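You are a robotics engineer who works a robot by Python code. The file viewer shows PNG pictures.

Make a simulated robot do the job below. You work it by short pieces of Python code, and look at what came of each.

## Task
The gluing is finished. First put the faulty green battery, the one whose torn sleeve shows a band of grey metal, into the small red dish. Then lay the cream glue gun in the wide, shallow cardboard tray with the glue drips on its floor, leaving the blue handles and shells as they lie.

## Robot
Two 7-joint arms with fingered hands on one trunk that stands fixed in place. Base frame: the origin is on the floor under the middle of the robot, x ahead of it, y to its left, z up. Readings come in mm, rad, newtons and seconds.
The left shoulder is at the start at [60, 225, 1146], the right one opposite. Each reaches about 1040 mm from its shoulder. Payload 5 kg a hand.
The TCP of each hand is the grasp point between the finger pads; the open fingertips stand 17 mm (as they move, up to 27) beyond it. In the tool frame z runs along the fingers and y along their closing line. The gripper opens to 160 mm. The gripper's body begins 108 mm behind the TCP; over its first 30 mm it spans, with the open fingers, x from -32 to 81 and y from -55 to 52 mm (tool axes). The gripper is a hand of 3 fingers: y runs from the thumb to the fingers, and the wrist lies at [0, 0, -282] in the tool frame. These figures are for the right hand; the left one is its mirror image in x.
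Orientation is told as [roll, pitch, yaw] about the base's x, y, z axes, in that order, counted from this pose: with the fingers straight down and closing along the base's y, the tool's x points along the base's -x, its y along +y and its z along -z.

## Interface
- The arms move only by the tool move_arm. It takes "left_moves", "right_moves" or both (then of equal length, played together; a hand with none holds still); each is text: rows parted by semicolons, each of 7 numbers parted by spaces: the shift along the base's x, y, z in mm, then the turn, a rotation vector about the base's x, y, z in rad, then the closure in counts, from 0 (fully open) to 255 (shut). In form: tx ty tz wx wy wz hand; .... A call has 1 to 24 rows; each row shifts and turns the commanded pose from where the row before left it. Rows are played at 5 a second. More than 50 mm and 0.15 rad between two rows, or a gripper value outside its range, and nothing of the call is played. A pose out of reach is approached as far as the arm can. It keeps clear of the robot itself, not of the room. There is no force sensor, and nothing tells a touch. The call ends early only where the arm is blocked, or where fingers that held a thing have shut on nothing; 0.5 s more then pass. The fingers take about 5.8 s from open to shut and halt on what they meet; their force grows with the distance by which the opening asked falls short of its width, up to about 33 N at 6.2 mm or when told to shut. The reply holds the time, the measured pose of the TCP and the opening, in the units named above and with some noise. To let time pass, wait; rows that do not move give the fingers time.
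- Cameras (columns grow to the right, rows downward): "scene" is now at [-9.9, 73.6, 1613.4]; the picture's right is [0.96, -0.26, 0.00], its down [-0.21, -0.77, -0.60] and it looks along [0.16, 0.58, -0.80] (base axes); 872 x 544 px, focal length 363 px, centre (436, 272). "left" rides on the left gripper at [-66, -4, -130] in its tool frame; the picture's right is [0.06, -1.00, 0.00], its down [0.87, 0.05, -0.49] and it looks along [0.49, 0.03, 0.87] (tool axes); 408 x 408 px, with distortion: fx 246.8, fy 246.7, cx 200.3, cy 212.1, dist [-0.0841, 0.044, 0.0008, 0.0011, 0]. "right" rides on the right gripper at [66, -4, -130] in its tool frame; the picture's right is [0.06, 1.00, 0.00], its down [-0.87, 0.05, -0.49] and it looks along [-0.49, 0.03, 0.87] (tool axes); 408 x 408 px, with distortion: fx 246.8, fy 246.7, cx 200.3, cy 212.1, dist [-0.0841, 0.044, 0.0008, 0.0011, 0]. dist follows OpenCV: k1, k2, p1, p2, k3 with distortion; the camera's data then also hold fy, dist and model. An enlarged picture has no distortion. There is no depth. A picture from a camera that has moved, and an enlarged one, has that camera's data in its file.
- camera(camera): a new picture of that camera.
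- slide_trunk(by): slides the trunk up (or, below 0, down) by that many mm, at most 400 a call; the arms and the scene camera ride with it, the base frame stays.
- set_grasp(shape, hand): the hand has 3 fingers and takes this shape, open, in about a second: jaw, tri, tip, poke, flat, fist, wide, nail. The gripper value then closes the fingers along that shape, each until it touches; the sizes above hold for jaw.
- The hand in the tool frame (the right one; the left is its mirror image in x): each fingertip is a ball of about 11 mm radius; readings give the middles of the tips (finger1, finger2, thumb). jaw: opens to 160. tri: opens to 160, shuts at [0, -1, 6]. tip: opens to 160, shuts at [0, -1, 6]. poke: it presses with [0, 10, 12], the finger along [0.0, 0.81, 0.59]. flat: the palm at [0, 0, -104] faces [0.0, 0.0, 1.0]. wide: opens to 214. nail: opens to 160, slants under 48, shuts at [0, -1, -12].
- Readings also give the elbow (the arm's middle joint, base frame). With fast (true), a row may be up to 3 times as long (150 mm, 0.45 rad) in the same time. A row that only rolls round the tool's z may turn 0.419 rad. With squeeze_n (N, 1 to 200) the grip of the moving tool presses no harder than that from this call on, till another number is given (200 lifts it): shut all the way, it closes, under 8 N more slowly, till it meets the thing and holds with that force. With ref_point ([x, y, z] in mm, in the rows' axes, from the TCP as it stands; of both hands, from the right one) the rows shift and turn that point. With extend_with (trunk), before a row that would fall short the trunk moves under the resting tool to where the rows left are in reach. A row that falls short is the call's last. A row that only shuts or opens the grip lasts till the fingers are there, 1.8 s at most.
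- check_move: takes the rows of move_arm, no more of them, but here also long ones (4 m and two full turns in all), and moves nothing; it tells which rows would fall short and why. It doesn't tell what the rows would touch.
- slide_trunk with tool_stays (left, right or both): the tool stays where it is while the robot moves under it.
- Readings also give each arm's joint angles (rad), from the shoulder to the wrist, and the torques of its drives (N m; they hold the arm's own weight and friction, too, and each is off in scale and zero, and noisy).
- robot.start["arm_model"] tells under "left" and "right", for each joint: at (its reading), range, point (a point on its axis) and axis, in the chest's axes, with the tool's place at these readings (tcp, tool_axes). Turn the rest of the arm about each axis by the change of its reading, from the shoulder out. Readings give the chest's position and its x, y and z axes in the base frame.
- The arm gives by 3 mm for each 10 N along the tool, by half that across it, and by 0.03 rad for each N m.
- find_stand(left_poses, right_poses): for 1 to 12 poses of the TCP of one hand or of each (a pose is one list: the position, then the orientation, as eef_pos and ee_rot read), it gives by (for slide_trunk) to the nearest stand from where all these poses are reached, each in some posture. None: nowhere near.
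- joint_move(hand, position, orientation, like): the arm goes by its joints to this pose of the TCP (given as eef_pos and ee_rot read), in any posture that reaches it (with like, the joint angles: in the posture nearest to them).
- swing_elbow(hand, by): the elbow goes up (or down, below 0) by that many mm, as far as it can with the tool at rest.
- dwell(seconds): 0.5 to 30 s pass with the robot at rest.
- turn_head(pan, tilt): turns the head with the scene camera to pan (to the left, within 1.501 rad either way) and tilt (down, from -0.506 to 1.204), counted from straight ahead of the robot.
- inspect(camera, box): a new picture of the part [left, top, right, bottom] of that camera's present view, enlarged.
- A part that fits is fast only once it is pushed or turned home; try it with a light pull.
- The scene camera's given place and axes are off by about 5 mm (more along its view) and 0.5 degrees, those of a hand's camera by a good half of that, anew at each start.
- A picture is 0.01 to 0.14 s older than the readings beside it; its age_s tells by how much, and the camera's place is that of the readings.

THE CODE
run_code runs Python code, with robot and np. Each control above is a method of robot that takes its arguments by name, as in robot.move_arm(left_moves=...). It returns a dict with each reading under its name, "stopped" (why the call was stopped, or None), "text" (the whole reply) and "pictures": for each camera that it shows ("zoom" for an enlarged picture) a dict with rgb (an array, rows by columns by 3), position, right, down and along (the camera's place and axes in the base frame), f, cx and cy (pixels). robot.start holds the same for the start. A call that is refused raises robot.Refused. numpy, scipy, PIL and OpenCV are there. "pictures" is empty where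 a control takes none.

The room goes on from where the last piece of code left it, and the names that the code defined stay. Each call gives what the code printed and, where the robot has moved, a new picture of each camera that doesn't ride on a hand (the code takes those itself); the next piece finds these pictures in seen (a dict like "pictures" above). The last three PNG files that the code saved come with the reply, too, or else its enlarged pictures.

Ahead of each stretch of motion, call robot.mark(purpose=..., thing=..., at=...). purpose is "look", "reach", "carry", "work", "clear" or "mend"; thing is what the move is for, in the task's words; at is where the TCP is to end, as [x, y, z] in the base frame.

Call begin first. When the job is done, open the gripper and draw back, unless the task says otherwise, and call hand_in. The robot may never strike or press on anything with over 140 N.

Request:
begin()

```text
The code runs in /workdir/runs/start0.
time_s: 0.0
left_eef_pos: [344.8, 467.4, 1040.2]
left_ee_rot: [-0.002, 0.0, 0.0]
left_finger_gap: 160.1
left_shape: jaw
left_fingertips: [[-15.6, 90.8, 6.6], [15.4, 90.6, 6.0], [0.4, -92.4, 5.2]]
left_joint angles: [0.543, -0.073, 0.01, 2.199, -0.668, 1.021, 1.0]
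left_joint torques: [-2.04, -10.99, 3.67, -8.19, 0.08, 0.0, 0.06]
left_elbow: [65.3, 365.3, 1523.7]
right_eef_pos: [530.0, 48.0, 1003.8]
right_ee_rot: [-0.001, -0.002, 0.0]
right_finger_gap: 159.9
right_shape: jaw
right_fingertips: [[15.1, 90.1, 6.8], [-14.6, 90.2, 6.7], [-0.5, -91.6, 4.4]]
right_joint angles: [-0.576, 0.723, -0.003, 1.689, -0.661, 1.119, -1.059]
right_joint torques: [-5.9, -27.86, 5.76, -12.91, -0.04, -0.18, 0.11]
right_elbow: [304.3, -168.4, 1458.3]
trunk travel left (down, up): [-534.0, 56.0]
chest position: [-0.2, -0.4, 1145.5]
chest axes: [[1.0, 0.0, -0.0001], [0.0, 1.0, -0.0001], [0.0001, 0.0001, 1.0]]
head pan, tilt: [1.306, 0.93]
at 0 s; pictures: scene
```

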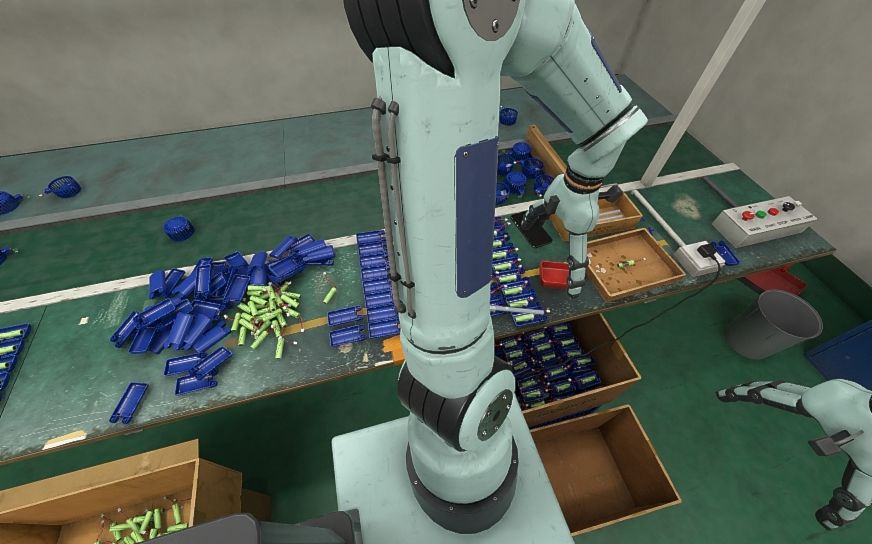

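```python
from PIL import Image
import json
print(robot.start.keys())
print(robot.start['text'])
print(robot.start['arm_model'])
p=robot.start['pictures']['scene']
print({k:v for k,v in p.items() if k!='rgb'})
def save(p,name,scale=1):
    im=Image.fromarray(p['rgb'])
    if scale!=1: im=im.resize((int(im.width*scale),int(im.height*scale)),Image.LANCZOS)
    im.save(name)
r=robot.inspect(camera='scene',box=[480,180,720,340]); save(r['pictures']['zoom'],'z1.png')
print({k:v for k,v in r['pictures']['zoom'].items() if k!='rgb'},r['pictures']['zoom']['rgb'].shape)
L0=robot.camera(camera='left')['pictures']['left']; save(L0,'l0.png',2)
print({k:v for k,v in L0.items() if k!='rgb'})
R0=robot.camera(camera='right')['pictures']['right']; save(R0,'r0.png',2)
```

```text
dict_keys(['stopped', 'text', 'time_s', 'left_eef_pos', 'left_ee_rot', 'left_finger_gap', 'left_shape', 'left_fingertips', 'left_joint angles', 'left_joint torques', 'left_elbow', 'right_eef_pos', 'right_ee_rot', 'right_finger_gap', 'right_shape', 'right_fingertips', 'right_joint angles', 'right_joint torques', 'right_elbow', 'trunk travel left (down, up)', 'chest position', 'chest axes', 'head pan, tilt', 'pictures', 'arm_model'])
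time_s: 0.0
left_eef_pos: [344.8, 467.4, 1040.2]
left_ee_rot: [-0.002, 0.0, 0.0]
left_finger_gap: 160.1
left_shape: jaw
left_fingertips: [[-15.6, 90.8, 6.6], [15.4, 90.6, 6.0], [0.4, -92.4, 5.2]]
left_joint angles: [0.543, -0.073, 0.01, 2.199, -0.668, 1.021, 1.0]
left_joint torques: [-2.04, -10.99, 3.67, -8.19, 0.08, 0.0, 0.06]
left_elbow: [65.3, 365.3, 1523.7]
right_eef_pos: [530.0, 48.0, 1003.8]
right_ee_rot: [-0.001, -0.002, 0.0]
right_finger_gap: 159.9
right_shape: jaw
right_fingertips: [[15.1, 90.1, 6.8], [-14.6, 90.2, 6.7], [-0.5, -91.6, 4.4]]
right_joint angles: [-0.576, 0.723, -0.003, 1.689, -0.661, 1.119, -1.059]
right_joint torques: [-5.9, -27.86, 5.76, -12.91, -0.04, -0.18, 0.11]
right_elbow: [304.3, -168.4, 1458.3]
trunk travel left (down, up): [-534.0, 56.0]
chest position: [-0.2, -0.4, 1145.5]
chest axes: [[1.0, 0.0, -0.0001], [0.0, 1.0, -0.0001], [0.0001, 0.0001, 1.0]]
head pan, tilt: [1.306, 0.93]
{'left': {'at': [0.54245, -0.07383, 0.01134, 2.19911, -0.66776, 1.02049, 1.00077], 'range': [[-2.25147, 2.25147], [-1.46608, 2.05949], [-2.56563, 2.56563], [0.03491, 2.56563], [-2.86234, 2.86234], [-2.86234, 2.86234], [-3.00197, 3.00197]], 'point': [[59.9, 166.1, -160.3], [59.9, 224.7, 0.1], [52.3, 261.6, 114.6], [68.0, 367.1, 377.6], [168.6, 413.5, 332.5], [344.6, 467.4, 178.2], [344.6, 467.4, 108.2]], 'axis': [[-0.0001, 0.3428, 0.9394], [-0.5162, 0.8046, -0.2936], [0.0632, -0.3061, -0.9499], [-0.5065, 0.8103, -0.2948], [-0.7329, -0.2244, 0.6423], [-0.4674, 0.729, 0.5002], [0.0, 0.0, 1.0]], 'slides': [False, False, False, False, False, False, False], 'tcp': [344.6, 467.4, -103.5], 'tool_axes': [[-1.0, -0.0001, 0.0], [-0.0001, 1.0, 0.0], [0.0, 0.0, -1.0]]}, 'right': {'at': [-0.57631, 0.72239, -0.00349, 1.68948, -0.662, 1.11945, -1.05907], 'range': [[-2.25147, 2.25147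], [-1.46608, 2.05949], [-2.56563, 2.56563], [0.03491, 2.56563], [-2.86234, 2.86234], [-2.86234, 2.86234], [-3.00197, 3.00197]], 'point': [[59.9, -166.4, -160.4], [59.9, -225.0, 0.1], [126.7, -215.2, 99.9], [307.1, -168.7, 314.0], [394.9, -95.6, 278.6], [529.7, 47.1, 140.1], [529.7, 47.1, 70.1]], 'axis': [[0.0001, 0.343, -0.9393], [-0.545, 0.7876, 0.2876], [0.5543, 0.0811, 0.8284], [-0.5427, 0.7898, 0.2859], [0.5609, 0.5942, -0.5765], [-0.4229, 0.7554, -0.5005], [0.0011, 0.0001, -1.0]], 'slides': [False, False, False, False, False, False, False], 'tcp': [530.0, 47.2, -141.6], 'tool_axes': [[-1.0, 0.0008, -0.0011], [0.0008, 1.0, 0.0001], [0.0011, 0.0001, -1.0]]}}
{'position': array([  -9.9,   73.6, 1613.4]), 'right': array([ 0.965 , -0.2624,  0.    ]), 'down': array([-0.2104, -0.7736, -0.5977]), 'along': array([ 0.1568,  0.5768, -0.8017]), 'f': 362.7, 'cx': 436.0, 'cy': 272.0, 'age_s': 0.025}
{'position': array([  -9.9,   73.6, 1613.4]), 'right': array([ 0.965 , -0.2624,  0.    ]), 'down': array([-0.2104, -0.7736, -0.5977]), 'along': array([ 0.1568,  0.5768, -0.8017]), 'f': 1233.2, 'cx': -121.6, 'cy': 312.8, 'age_s': 0.025} (544, 872, 3)
{'position': array([ 411.5,  463.7, 1169.6]), 'right': array([-0.0619, -0.9981,  0.0011]), 'down': array([-0.8686,  0.0544,  0.4926]), 'along': array([-0.4916,  0.0296, -0.8703]), 'f': 246.8, 'cx': 200.3, 'cy': 212.1, 'fy': 246.7, 'dist': array([-0.0841,  0.044 ,  0.0008,  0.0011,  0.    ]), 'model': 'radial', 'age_s': 0.044}
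at 0 s; pictures: z1.png, l0.png, r0.png
```

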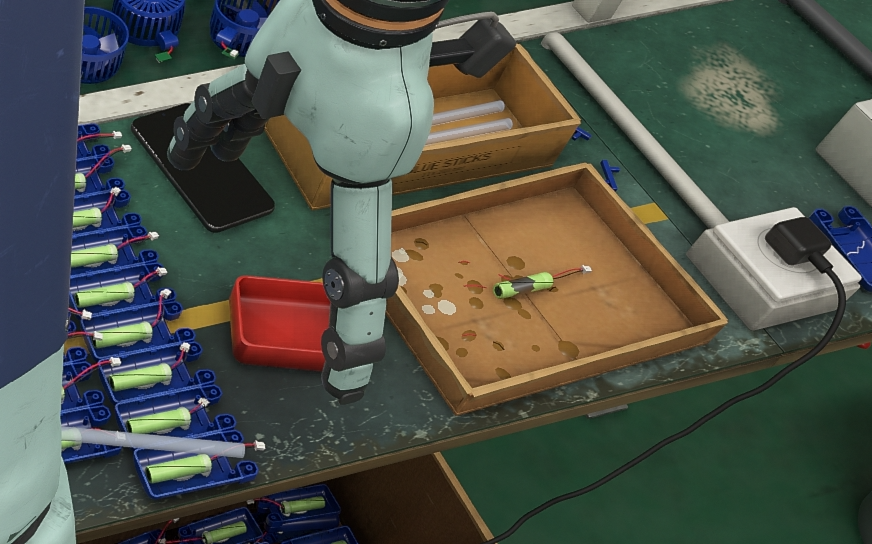

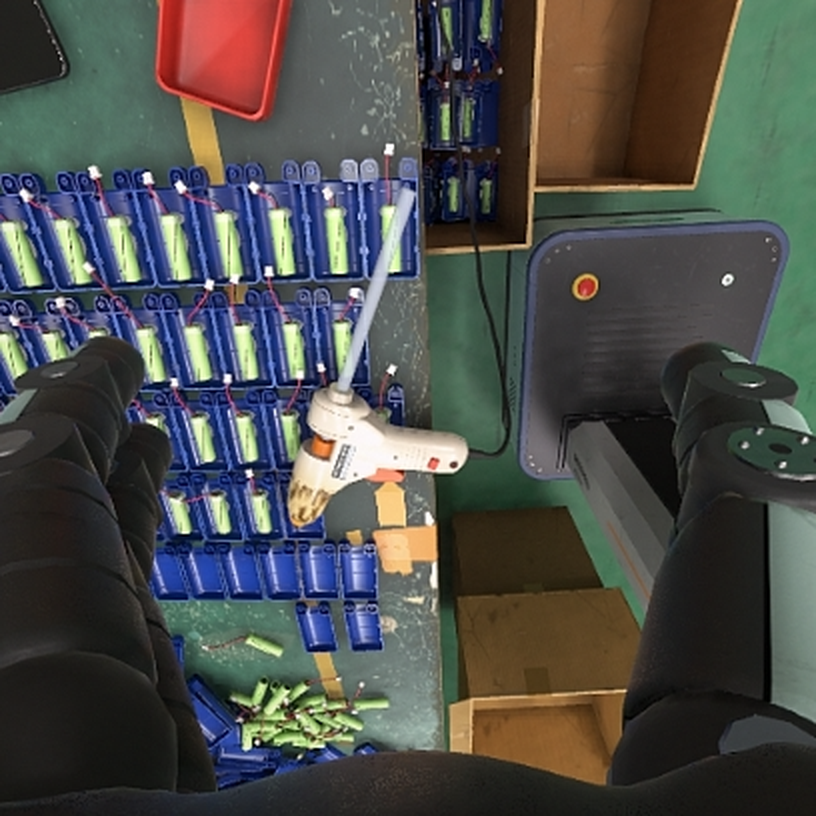

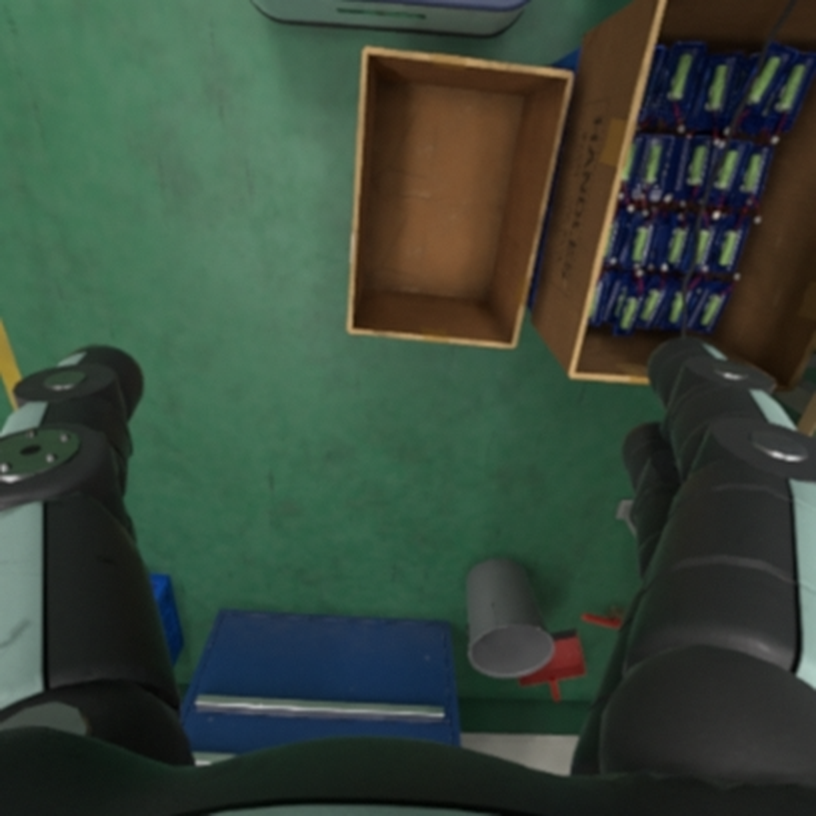

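```python
import cv2
def ray(p,u,v):
    if 'dist' in p and p.get('dist') is not None:
        K=np.array([[p['f'],0,p['cx']],[0,p['fy'],p['cy']],[0,0,1.]])
        x,y=cv2.undistortPoints(np.array([[[u,v]]],float),K,np.array(p['dist'],float))[0,0]
    else:
        x,y=(u-p['cx'])/p['f'],(v-p['cy'])/p['f']
    d=np.array(p['right'])*x+np.array(p['down'])*y+np.array(p['along'])
    return np.array(p['position'],float),d/np.linalg.norm(d)
def onz(p,u,v,z):
    o,d=ray(p,u,v); return o+d*(z-o[2])/d[2]
def tri(*obs):
    A=np.zeros((3,3));b=np.zeros(3);rs=[]
    for p,u,v in obs:
        o,d=ray(p,u,v);M=np.eye(3)-np.outer(d,d);A+=M;b+=M@o;rs.append((o,M))
    X=np.linalg.solve(A,b)
    return X,[float(np.linalg.norm(M@(X-o))) for o,M in rs]
def proj(p,X):
    d=np.array(X,float)-p['position']
    c=np.array([d@p['right'],d@p['down'],d@p['along']])
    if p.get('dist') is not None:
        K=np.array([[p['f'],0,p['cx']],[0,p['fy'],p['cy']],[0,0,1.]])
        return cv2.projectPoints(c[None],np.zeros(3),np.zeros(3),K,np.array(p['dist'],float))[0][0,0]
    return np.array([p['cx']+p['f']*c[0]/c[2],p['cy']+p['f']*c[1]/c[2]])
np.set_printoptions(precision=1,suppress=True)
S0=robot.start['pictures']['scene']
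Z1=r['pictures']['zoom']
def zoom(cam,box,name=None):
    p=robot.inspect(camera=cam,box=box)['pictures']['zoom']
    if name: save(p,name)
    return p
Zb=zoom('scene',[595,240,675,290],'a.png')
Zg=zoom('left',[120,160,250,290],'b.png')
Zs=zoom('scene',[480,255,600,330],'c.png')
print(Zg['rgb'].shape)
```

```text
(408, 408, 3)
at 0 s; pictures: a.png, b.png, c.png
```

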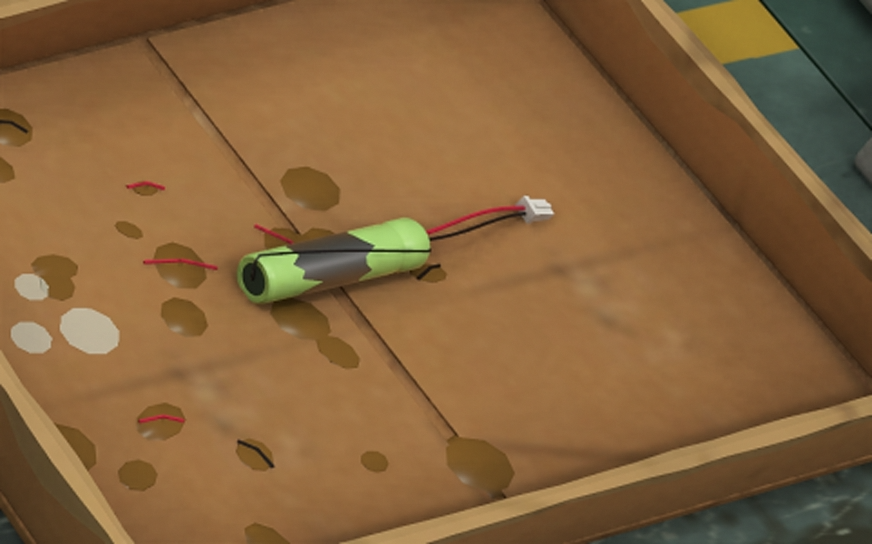

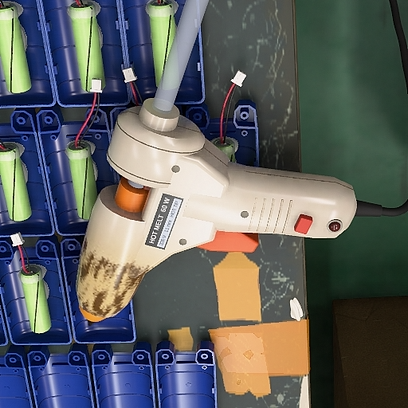

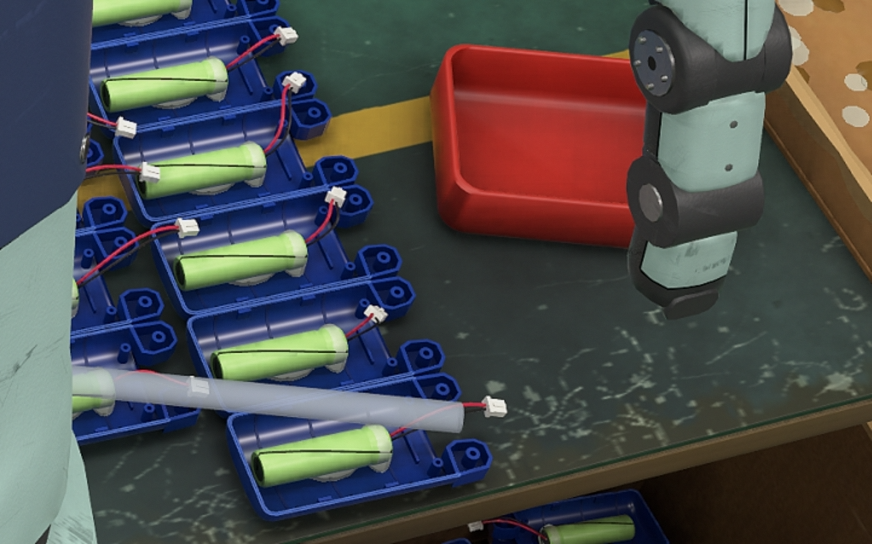

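```python
Zl=zoom('left',[70,0,220,150]); save(Zl,'a.png',2)
for a,b in [((389,149),(494,407)),((328,193),(375,315)),((255,187),(335,196)),((181,186),(294,80)),((148,177),(286,35)),((408,190),(463,417))]:
    print(tri((L0,a[0]/2-.25,a[1]/2-.25),(Zs,*b)))
Zg2=zoom('left',[135,185,245,275]); save(Zg2,'b.png',2)
Zt=zoom('scene',[570,215,730,315],'c.png')
```

```text
(array([412.5, 473.7, 769.6]), [2.2650344676459153, 2.265034467646075])
(array([386.2, 521.5, 770.3]), [2.5173290660366954, 2.5173290660365626])
(array([394.3, 576.4, 769.3]), [3.073340767135453, 3.07334076713553])
(array([399.8, 631.5, 772.1]), [3.3120842709508183, 3.312084270950801])
(array([408. , 657.1, 767.3]), [3.3516410492636175, 3.35164104926364])
(array([386.5, 461.1, 795.4]), [1.3600491967220452, 1.3600491967218649])
at 0 s; pictures: a.png, b.png, c.png
```

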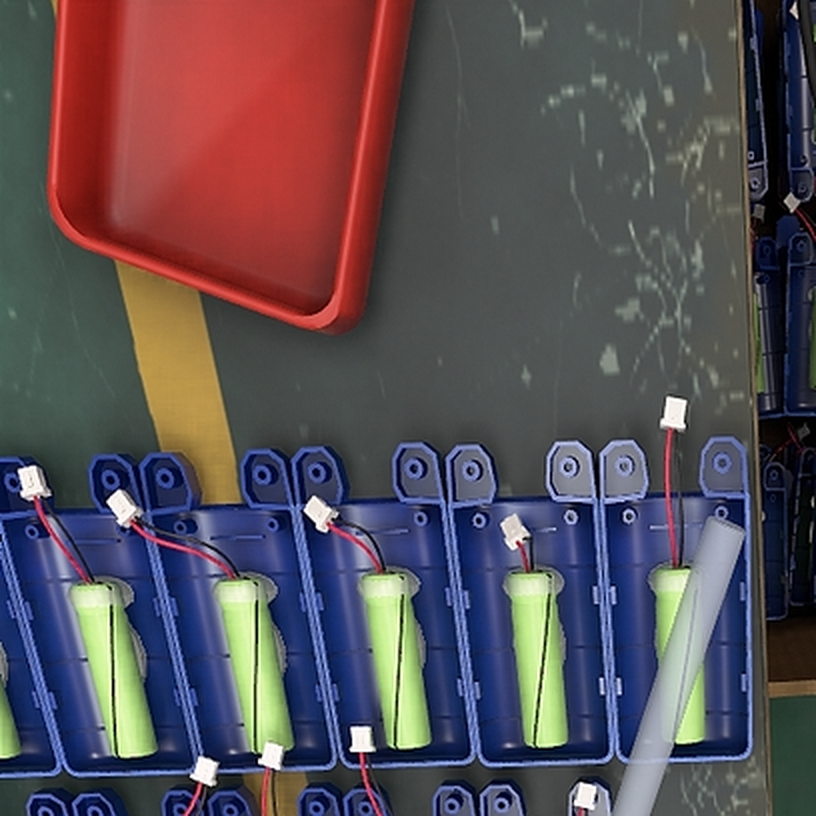

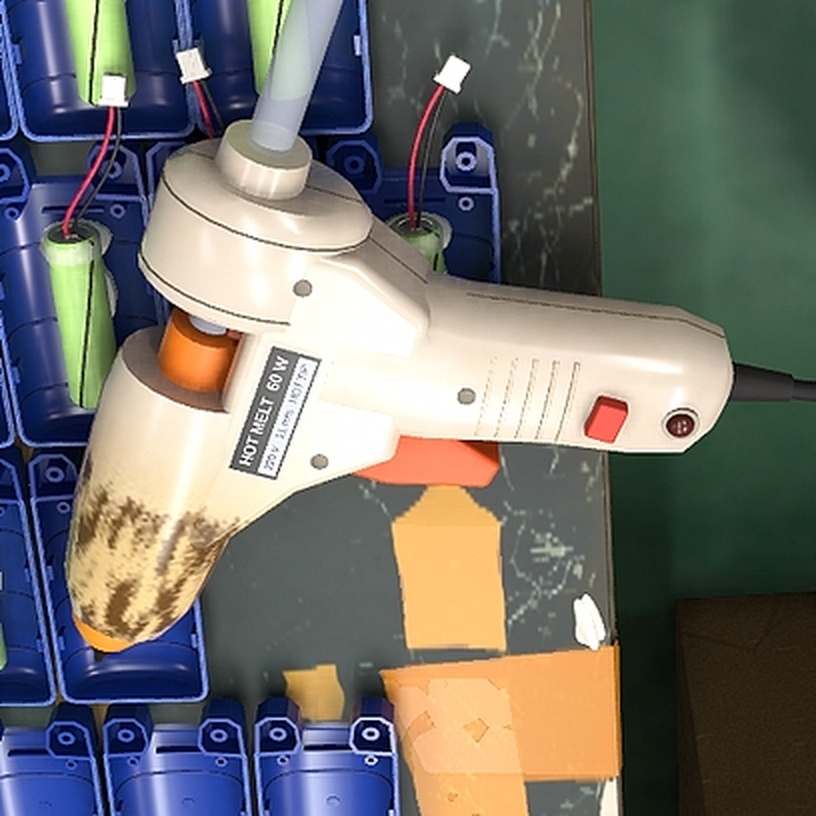

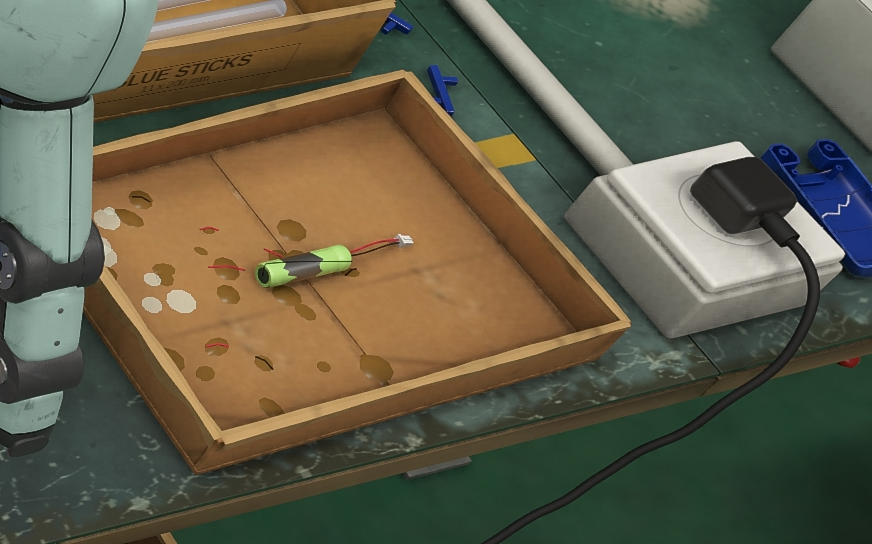

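```python
def projN(p,X):
    d=X-np.array(p['position'])
    c=np.stack([d@p['right'],d@p['down'],d@p['along']],-1)
    x=c[...,0]/c[...,2];y=c[...,1]/c[...,2]
    fy=p['f']
    if p.get('dist') is not None:
        k1,k2,p1,p2,k3=p['dist'];r2=x*x+y*y;k=1+k1*r2+k2*r2*r2+k3*r2**3
        x,y=x*k+2*p1*x*y+p2*(r2+2*x*x),y*k+p1*(r2+2*y*y)+2*p2*x*y
        fy=p['fy']
    u=p['cx']+p['f']*x;v=p['cy']+fy*y
    u=np.where(c[...,2]>1,u,-1e4)
    return u,v
def ortho(p,z,x0,x1,y0,y1,s=3,grid=50):
    xs=np.arange(x0,x1,1/s);ys=np.arange(y1,y0,-1/s)
    X,Y=np.meshgrid(xs,ys);P=np.stack([X,Y,np.full_like(X,z)],-1)
    u,v=projN(p,P)
    im=cv2.remap(np.ascontiguousarray(p['rgb']),(u-.5).astype('f4'),(v-.5).astype('f4'),cv2.INTER_CUBIC)
    if grid:
        for x in range(int(np.ceil(x0/grid))*grid,int(x1),grid):
            c=int((x-x0)*s);cv2.line(im,(c,0),(c,im.shape[0]),(255,255,255),1);cv2.putText(im,str(x),(c+2,12),0,.4,(255,255,0),1)
        for y in range(int(np.ceil(y0/grid))*grid,int(y1),grid):
            c=int((y1-y)*s);cv2.line(im,(0,c),(im.shape[1],c),(255,255,255),1);cv2.putText(im,str(y),(2,c-2),0,.4,(255,255,0),1)
    return im
a=ortho(Zl,750,330,540,430,680,2);b=ortho(Zs,750,330,540,430,680,2)
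Image.fromarray(np.hstack([a,b])).save('a.png')
Image.fromarray(ortho(Z1,750,330,1080,350,850,1.5)).save('b.png')
Image.fromarray(ortho(L0,790,50,500,300,700,2)).save('c.png')
```

```text
at 0 s; pictures: a.png, b.png, c.png
```

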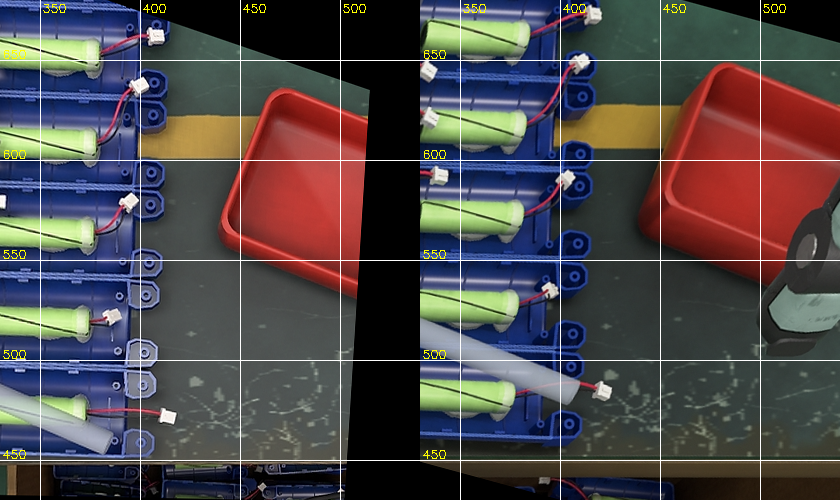

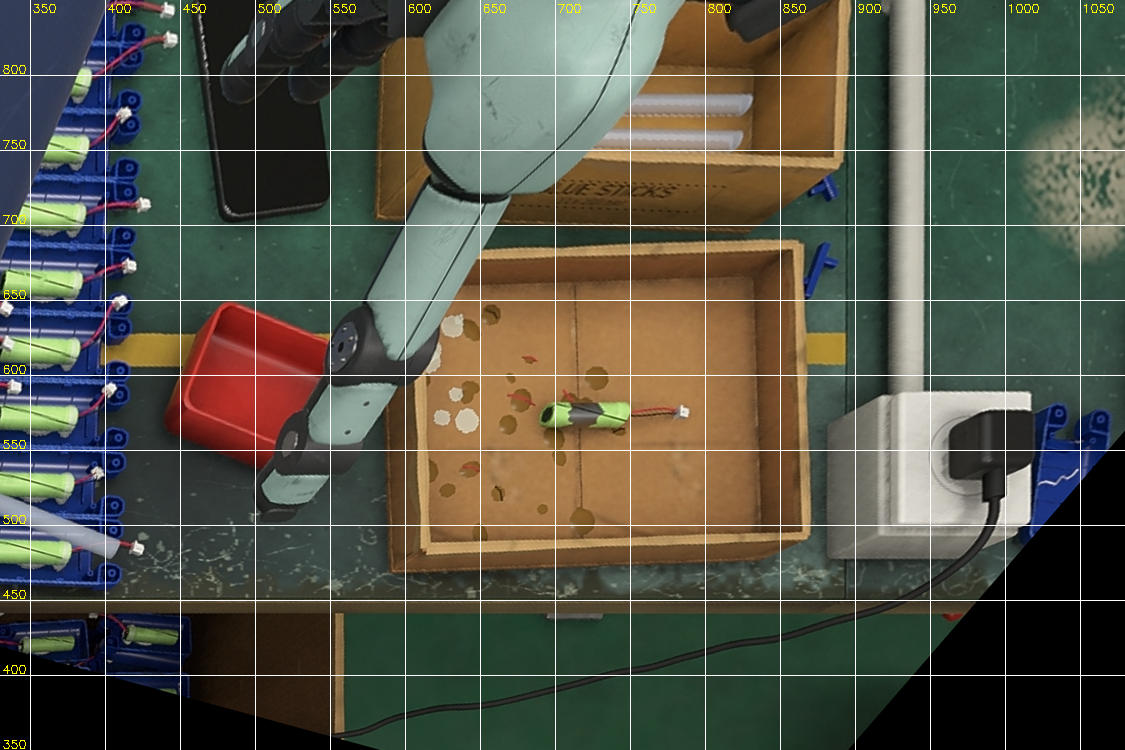

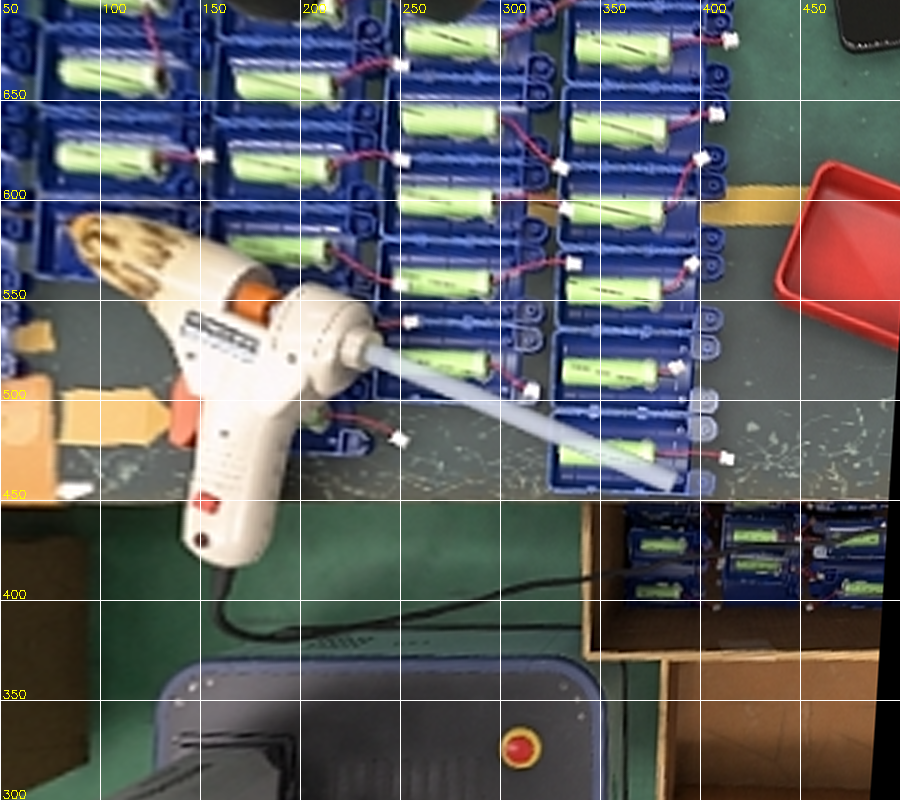

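```python
print(onz(Zb,253,279,760),onz(Zb,415,242,760),onz(Zb,537,209,757))
for z in (760,):
  print(robot.check_move(left_moves=f"368 102 -180 0 0 0 0; 0 0 {z-860} 0 0 0 0")['text'])
print(robot.find_stand(left_poses=[[713,569,755,0,0,0],[713,569,860,0,0,0],[495,575,770,0,0,0],[170,500,795,0,0,0]])['text'])
```

```text
[686.  568.2 760. ] [736.1 567.9 760. ] [778.2 571.  757. ]
every row is in reach
left fingertips at the last pose, as now bent (base frame): [[728.0, 661.0, 756.0], [698.0, 661.0, 756.0], [713.0, 478.0, 757.0]]
by: None
at 0 s; pictures: scene
```

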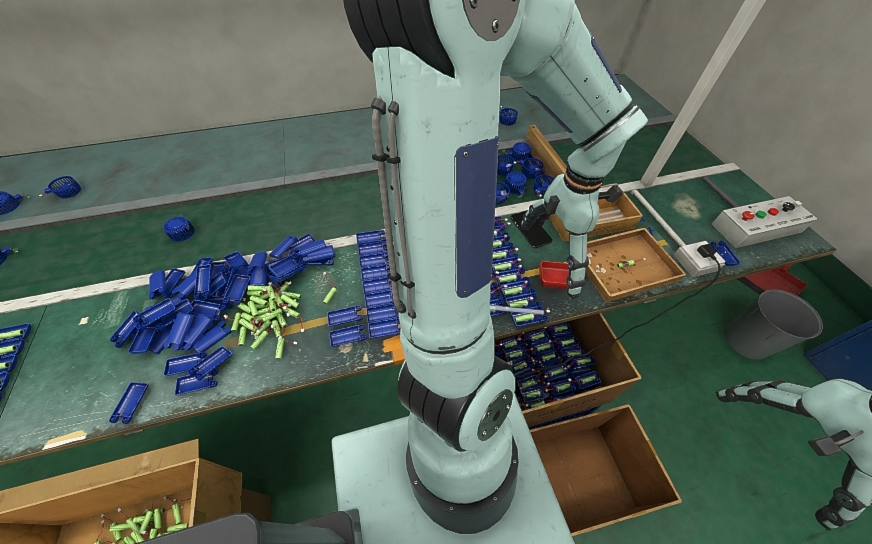

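```python
for P in [[713,569,755,0,0,0],[713,569,740,0,0,0],[713,569,860,0,0,0],[495,575,770,0,0,0],[495,575,770,0,0,-.38],[170,500,795,0,0,0],[170,500,795,0,0,-.4],[170,480,795,0,0,1.3],[170,480,795,0,0,-1.8],[170,480,795,0,0,2.7],[740,560,780,0,0,0],[740,540,780,0,0,1.7],[740,540,780,0,0,-1.4]]:
    print(P,robot.find_stand(left_poses=[P])['text'])
    d=np.array(P[:3])-[344.8,467.4,1040.2]
    print('   ',robot.check_move(left_moves=f"{d[0]} {d[1]} {d[2]} 0 0 {P[5]} 0")['text'])
```

```text
[713, 569, 755, 0, 0, 0] by: None
    every row is in reach
left fingertips at the last pose, as now bent (base frame): [[728.0, 660.0, 751.0], [698.0, 660.0, 751.0], [713.0, 477.0, 752.0]]
[713, 569, 740, 0, 0, 0] by: None
    every row is in reach
left fingertips at the last pose, as now bent (base frame): [[728.0, 660.0, 736.0], [698.0, 660.0, 736.0], [713.0, 477.0, 737.0]]
[713, 569, 860, 0, 0, 0] by: None
    every row is in reach
left fingertips at the last pose, as now bent (base frame): [[728.0, 660.0, 856.0], [698.0, 660.0, 856.0], [713.0, 477.0, 857.0]]
[495, 575, 770, 0, 0, 0] by: 0.0
    every row is in reach
left fingertips at the last pose, as now bent (base frame): [[510.0, 666.0, 766.0], [480.0, 666.0, 766.0], [495.0, 483.0, 767.0]]
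[495, 575, 770, 0, 0, -0.38] by: 0.0
    every row is in reach
left fingertips at the last pose, as now bent (base frame): [[543.0, 654.0, 766.0], [515.0, 665.0, 766.0], [461.0, 490.0, 767.0]]
[170, 500, 795, 0, 0, 0] by: 0.0
    every row is in reach
left fingertips at the last pose, as now bent (base frame): [[185.0, 591.0, 791.0], [155.0, 591.0, 791.0], [170.0, 408.0, 792.0]]
[170, 500, 795, 0, 0, -0.4] by: 0.0
    every row is in reach
left fingertips at the last pose, as now bent (base frame): [[219.0, 578.0, 791.0], [192.0, 590.0, 791.0], [134.0, 415.0, 792.0]]
[170, 480, 795, 0, 0, 1.3] by: -200.0
    left hand would fall short: row 1 (row 1: joint 4 at its end (1 is at the shoulder); short by 55.0 mm and 0.244 rad; the last pose is in reach with the trunk moved by 50.0 mm; with extend_with the robot looks for a place from which the rows are in reach)
left fingertips at the last pose, as now bent (base frame): [[86.0, 519.0, 791.0], [78.0, 490.0, 791.0], [259.0, 456.0, 792.0]]
[170, 480, 795, 0, 0, -1.8] by: -200.0
    left hand would fall short: row 1 (row 1: joint 4 at its end (1 is at the shoulder); short by 59.0 mm and 0.349 rad; the last pose is in reach with the trunk moved by 50.0 mm; with extend_with the robot looks for a place from which the rows are in reach)
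left fingertips at the last pose, as now bent (base frame): [[255.0, 445.0, 791.0], [262.0, 474.0, 791.0], [80.0, 501.0, 792.0]]
[170, 480, 795, 0, 0, 2.7] by: -200.0
    left hand would fall short: row 1 (row 1: joint 4 at its end (1 is at the shoulder); short by 50.0 mm and 0.454 rad; the last pose is in reach with the trunk moved by 50.0 mm; with extend_with the robot looks for a place from which the rows are in reach)
left fingertips at the last pose, as now bent (base frame): [[117.0, 404.0, 791.0], [145.0, 391.0, 791.0], [209.0, 563.0, 792.0]]
[740, 560, 780, 0, 0, 0] by: None
    left hand would fall short: row 1 (row 1: the arm is stretched; short by 3.0 mm and 0.0 rad; the last pose is in reach with the trunk moved by -50.0 mm; with extend_with the robot looks for a place from which the rows are in reach)
left fingertips at the last pose, as now bent (base frame): [[755.0, 651.0, 776.0], [725.0, 651.0, 776.0], [740.0, 468.0, 777.0]]
[740, 540, 780, 0, 0, 1.7] by: None
    every row is in reach
left fingertips at the last pose, as now bent (base frame): [[648.0, 543.0, 776.0], [652.0, 514.0, 776.0], [831.0, 552.0, 777.0]]
[740, 540, 780, 0, 0, -1.4] by: None
    every row is in reach
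left fingertips at the last pose, as now bent (base frame): [[832.0, 541.0, 776.0], [827.0, 570.0, 776.0], [649.0, 525.0, 777.0]]
at 0 s; pictures: scene
```

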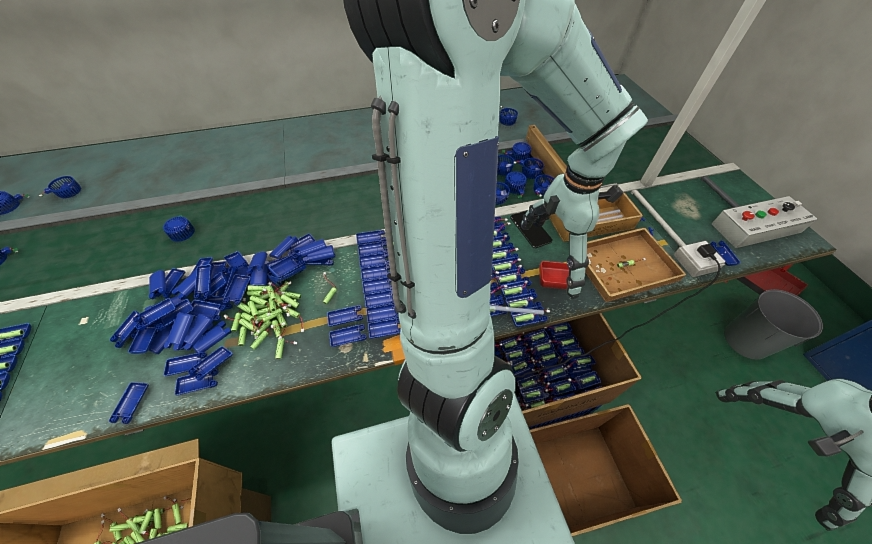

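```python
from scipy.spatial.transform import Rotation as Rot, Slerp
cmd={'p':np.array([344.8,467.4,1040.2]),'R':Rot.identity(),'g':0}
def ease(t): return 0.5-0.5*np.cos(np.pi*t)
def bez(P,t):
    P=[np.array(q,float) for q in P]
    while len(P)>1: P=[a*(1-t)+b*t for a,b in zip(P[:-1],P[1:])]
    return P[0]
def plan(pts,n,R=None,g=None,gspan=(0,1),rspan=(0,1)):
    P=[cmd['p']]+list(pts)
    ts=np.linspace(0,1,400);C=np.array([bez(P,t) for t in ts])
    s=np.r_[0,np.cumsum(np.linalg.norm(np.diff(C,axis=0),axis=1))]
    R=cmd['R'] if R is None else R; g=cmd['g'] if g is None else g
    w=(R*cmd['R'].inv()).as_rotvec()
    out=[]
    for i in range(1,n+1):
        e=ease(i/n)
        p=bez(P,np.interp(e*s[-1],s,ts)) if s[-1]>1e-6 else cmd['p']
        er=ease(np.clip((i/n-rspan[0])/(rspan[1]-rspan[0]),0,1))
        eg=np.clip((i/n-gspan[0])/(gspan[1]-gspan[0]),0,1)
        out.append((p,Rot.from_rotvec(w*er)*cmd['R'],int(round(cmd['g']+(g-cmd['g'])*eg))))
    return out
def rows(pl):
    p,R=cmd['p'],cmd['R'];o=[]
    for q,Q,g in pl:
        d=q-p;w=(Q*R.inv()).as_rotvec();p,R=q,Q
        o.append("%.2f %.2f %.2f %.5f %.5f %.5f %d"%(*d,*w,g))
    return '; '.join(o)
def show(r):
    print('stopped:',r['stopped'])
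    for k in ['time_s','left_eef_pos','left_ee_rot','left_finger_gap','left_shape','left_fingertips','left_joint angles','left_joint torques','left_elbow','chest position']: print(k,r.get(k))
def go(pl,**kw):
    r=robot.move_arm(left_moves=rows(pl),**kw)
    cmd['p'],cmd['R'],cmd['g']=pl[-1]
    show(r)
    if r['stopped']: print(r['text'])
    return r
robot.mark(purpose='reach',thing='faulty green battery',at=[711,566,830])
r=robot.set_grasp(shape='nail',hand='left');show(r)
pl=plan([[640,550,990],[711,566,830]],24,g=207)
print(robot.check_move(left_moves=rows(pl))['text'])
r=go(pl)
L1=robot.camera(camera='left')['pictures']['left']; save(L1,'l1.png',2)
```

```text
stopped: None
time_s 0.9
left_eef_pos [344.8, 467.4, 1040.2]
left_ee_rot [-0.002, 0.0, 0.0]
left_finger_gap 160.1
left_shape nail
left_fingertips [[-15.6, 90.8, 6.6], [15.4, 90.6, 6.0], [0.4, -92.4, 5.2]]
left_joint angles [0.543, -0.073, 0.01, 2.199, -0.668, 1.021, 1.0]
left_joint torques [-2.16, -11.47, 3.63, -7.8, 0.07, 0.03, 0.11]
left_elbow [65.3, 365.3, 1523.7]
chest position [-0.2, -0.5, 1145.5]
every row is in reach
left fingertips at the last pose, as now bent (base frame): [[726.0, 657.0, 826.0], [696.0, 657.0, 826.0], [711.0, 474.0, 827.0]]
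stopped: None
time_s 6.2
left_eef_pos [711.4, 566.4, 831.3]
left_ee_rot [-0.002, 0.0, 0.0]
left_finger_gap 30.9
left_shape nail
left_fingertips [[-15.5, 22.6, -13.5], [15.4, 22.5, -13.2], [0.4, -27.1, -15.2]]
left_joint angles [0.471, 1.126, 0.003, 0.695, -0.737, 1.393, 0.813]
left_joint torques [-8.91, -29.81, 2.96, -8.55, 0.15, -0.03, 0.06]
left_elbow [399.0, 432.3, 1214.1]
chest position [-0.1, -0.4, 1145.7]
at 6 s; pictures: scene, l1.png
```

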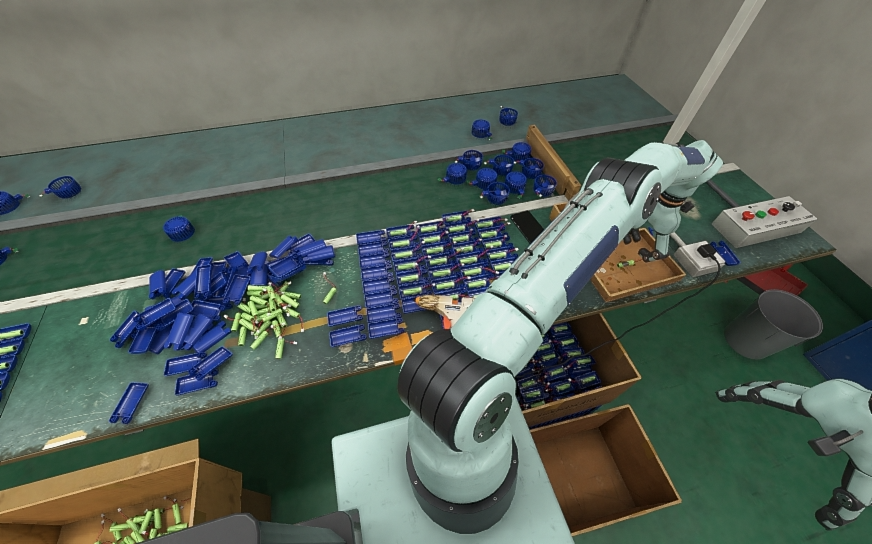

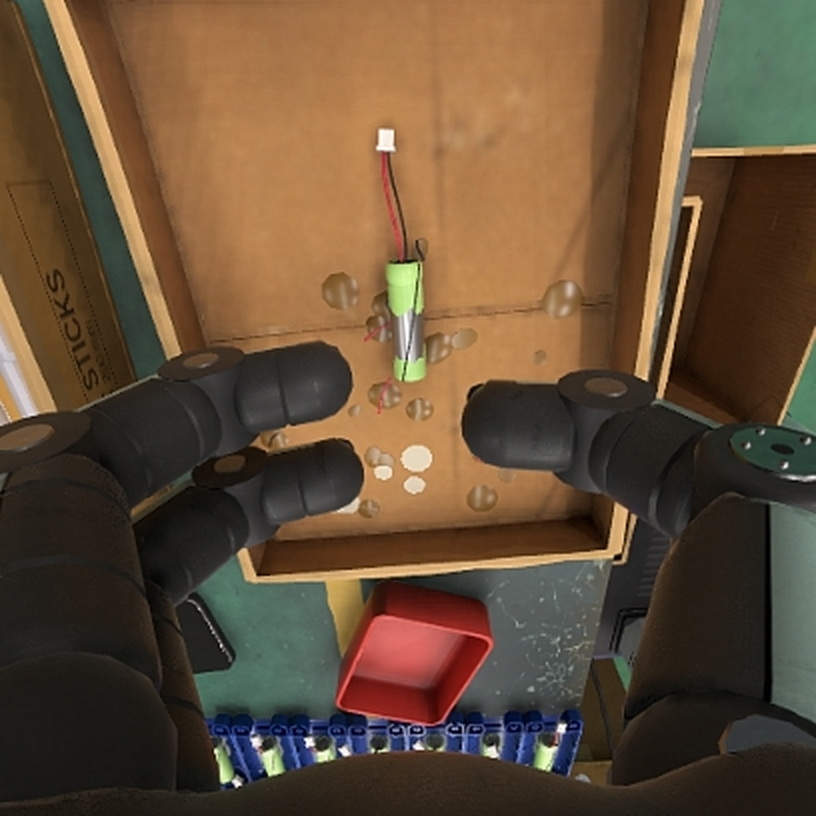

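```python
S1=seen['scene']
for a,b in [((386,140),(537,209)),((340,290),(310,188)),((562,298),(479,465)),((416,458),(89,331)),((414,485),(31,337)),((383,472),(31,286)),((419,408),(184,317)),((539,357),(374,461))]:
    print(tri((L1,a[0]/2,a[1]/2),(Zb,*b)))
Lb=zoom('left',[150,100,260,210]);
Ld=zoom('left',[155,275,260,380]);save(Ld,'b.png',2)
a=ortho(Lb,760,660,790,520,610,5,10)
Image.fromarray(a).save('a.png')
Sg=zoom('scene',[400,275,490,335],'c.png')
```

```text
(array([780.4, 569.4, 756.1]), [2.544243704818586, 2.5442437048182613])
(array([725.3, 593.6, 753.2]), [2.8796967016365818, 2.8796967016364716])
(array([716.2, 498.7, 753.8]), [2.6064369462993477, 2.606436946299152])
(array([638.6, 565.1, 753.7]), [2.5812070437132957, 2.581207043713457])
(array([621.9, 567. , 754. ]), [2.7152976742588346, 2.7152976742586676])
(array([631.1, 582.6, 753.8]), [2.8201496371824977, 2.8201496371827814])
(array([666.7, 562.5, 753.3]), [2.839916969903906, 2.839916969903994])
(array([689.6, 506.8, 753.9]), [2.64656298282409, 2.646562982824129])
at 6 s; pictures: b.png, a.png, c.png
```

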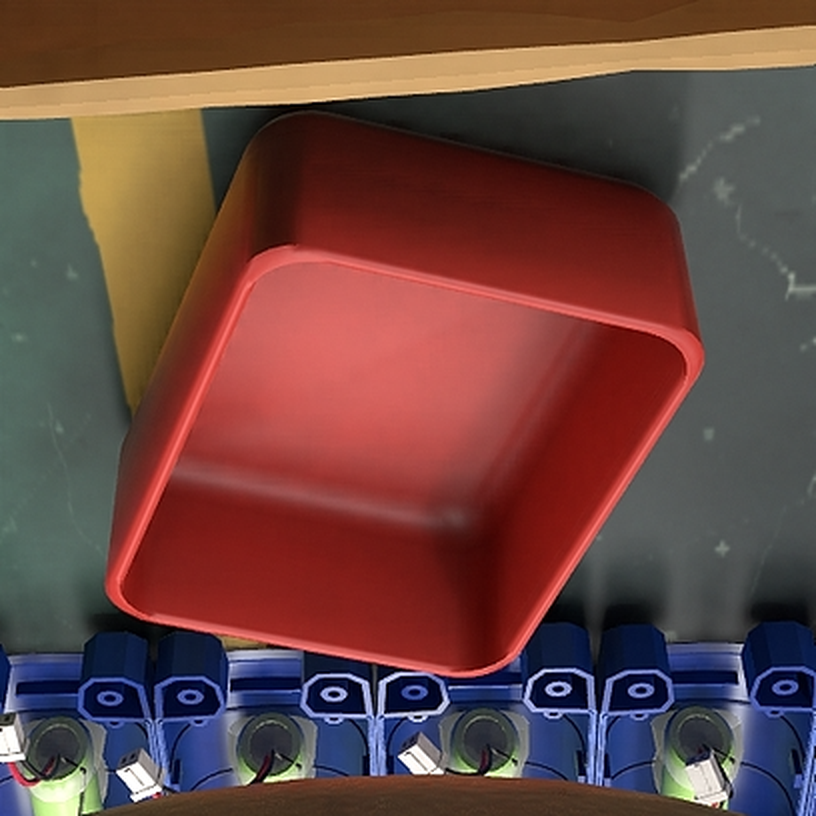

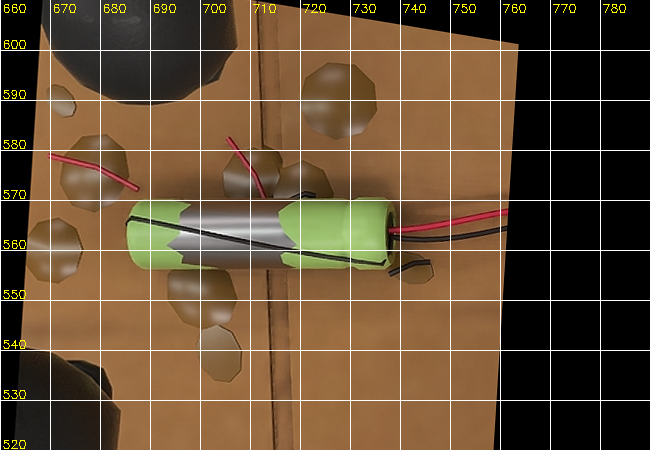

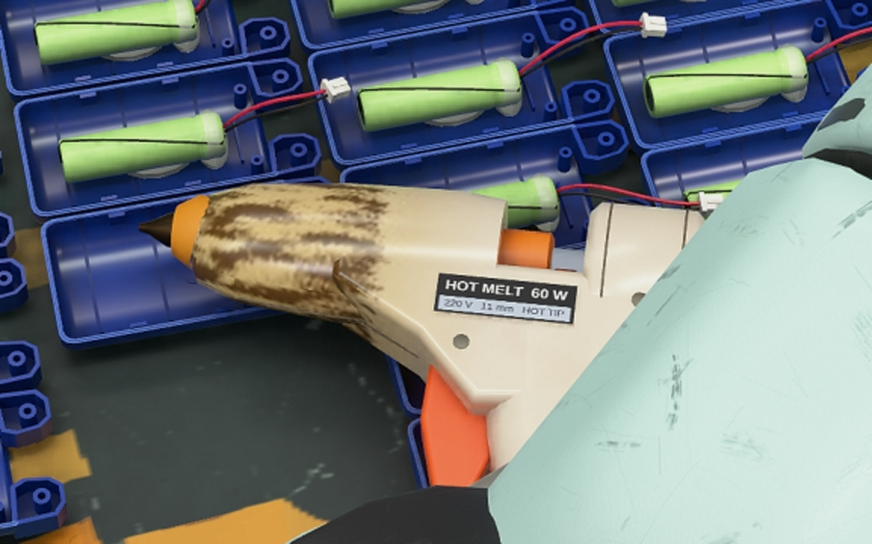

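```python
T0=np.diag([-1.,1,-1])
def toolR(r): return Rot.from_euler('xyz',r['left_ee_rot']).as_matrix()@T0
def tips(r): return np.array(r['left_eef_pos'])+np.array(r['left_fingertips'])@toolR(r).T
Lf=zoom('left',[120,140,290,310])
im=cv2.resize(Lf['rgb'],None,fx=2,fy=2,interpolation=cv2.INTER_CUBIC)
im=(255*(im/255.)**.6).astype('u1')
for t in tips(r):
    u=proj(Lf,t)*2;d=(t-Lf['position'])@Lf['along']
    cv2.circle(im,(int(u[0]),int(u[1])),int(2*11*Lf['f']/d),(255,0,0),1)
Image.fromarray(im).save('a.png')
a=ortho(Ld,780,420,570,510,650,3,20);b=ortho(Zl,780,420,570,510,650,3,20);c=ortho(Zs,780,420,570,510,650,3,20)
Image.fromarray(np.hstack([a,b,c])).save('b.png')
Sf=zoom('scene',[600,215,690,275],'c.png')
```

```text
at 6 s; pictures: a.png, b.png, c.png
```

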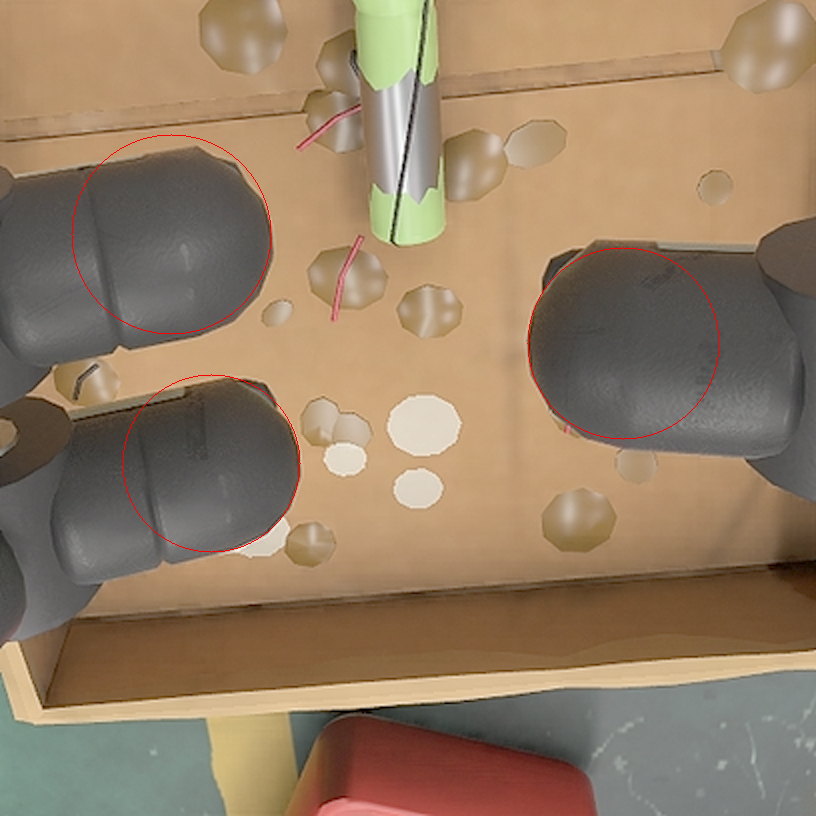

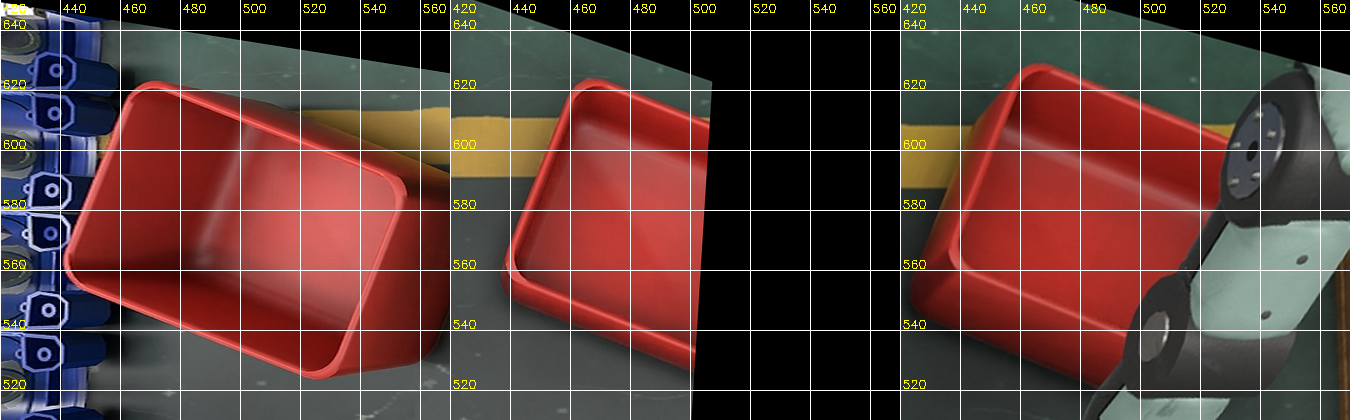

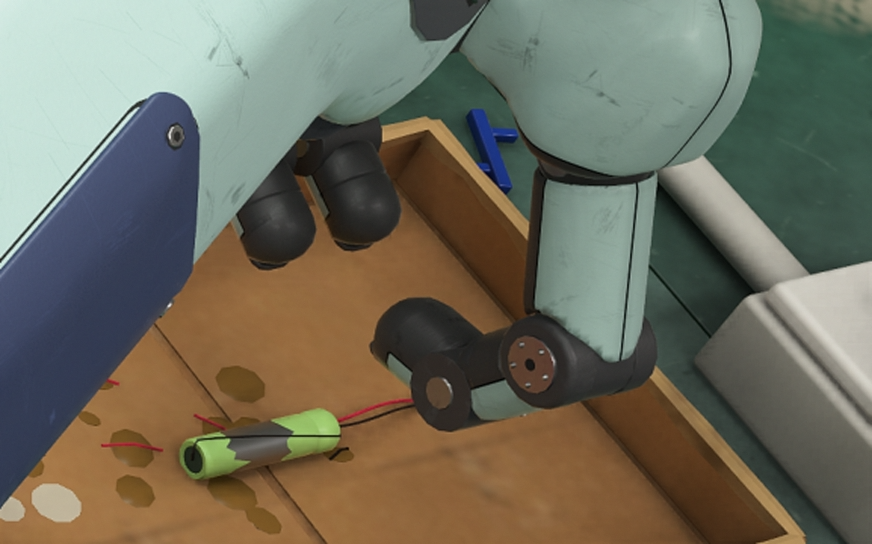

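```python
def onx(p,u,v,x):
    o,d=ray(p,u,v); return o+d*(x-o[0])/d[0]
tcp=np.array(r['left_eef_pos'])
for dx in (11,13,15):
    print(dx,'thumb',onx(L1,603/2,386/2,711+dx)-tcp,onx(L1,780/2,448/2,711+dx)-tcp,'scene',onx(Sf,439,393,711-dx)-tcp,onx(Sf,531,364,711-dx)-tcp)
    print('  finger',onx(L1,200/2,360/2,726.9+dx)-tcp,onx(L1,22/2,438/2,726.9+dx)-tcp)
print(onx(Sf,372,347,711-4)-tcp,onx(Sf,268,268,696)-tcp,onx(Sf,352,249,727)-tcp)
t0=np.array([344.8,467.4,1040.2])
print('open jaw',onx(L0,742/2,377/2,344.8+12)-t0,onx(L0,780/2,448/2,344.8+13)-t0)
```

```text
11 thumb [ 10.6 -52.   18.1] [ 10.6 -76.2  50.2] scene [-11.4 -45.7  15.7] [-11.4 -63.4  50.2]
  finger [26.5 45.2 24.6] [26.5 66.5 57.4]
13 thumb [ 12.6 -50.3  22.2] [ 12.6 -73.6  53. ] scene [-13.4 -47.   17.9] [-13.4 -64.6  52.2]
  finger [28.5 42.8 29.9] [28.5 63.  61.1]
15 thumb [ 14.6 -48.5  26.2] [ 14.6 -71.   55.9] scene [-15.4 -48.2  20. ] [-15.4 -65.8  54.3]
  finger [30.5 40.3 35.3] [30.5 59.4 64.8]
[ -4.4 -14.1  -1.7] [-15.4  24.1  -3.7] [15.6 24.7 -4.5]
open jaw [ 12.  -87.3  17.7] [ 13.  -73.7  51.7]
at 6 s; pictures: none, as the robot has not moved
```

```python
robot.mark(purpose='reach',thing='faulty green battery',at=[712,565,755])
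r=go(plan([[712,564.6,753.8]],10,g=214))
L2=robot.camera(camera='left')['pictures']['left']; save(L2,'l1.png',2)
Sf2=zoom('scene',[590,235,670,285],'c.png')
```

```text
stopped: None
time_s 8.8
left_eef_pos [710.8, 565.3, 755.9]
left_ee_rot [-0.003, 0.002, 0.0]
left_finger_gap 27.6
left_shape nail
left_fingertips [[-15.5, 23.6, -12.5], [15.2, 24.0, -12.6], [-0.2, -24.4, -12.3]]
left_joint angles [0.501, 1.262, 0.0, 0.618, -0.709, 1.312, 0.831]
left_joint torques [-10.07, -30.36, 2.71, -9.46, 0.12, -0.05, 0.07]
left_elbow [406.4, 434.7, 1160.9]
chest position [-0.1, -0.4, 1145.7]
at 9 s; pictures: scene, l1.png, c.png
```

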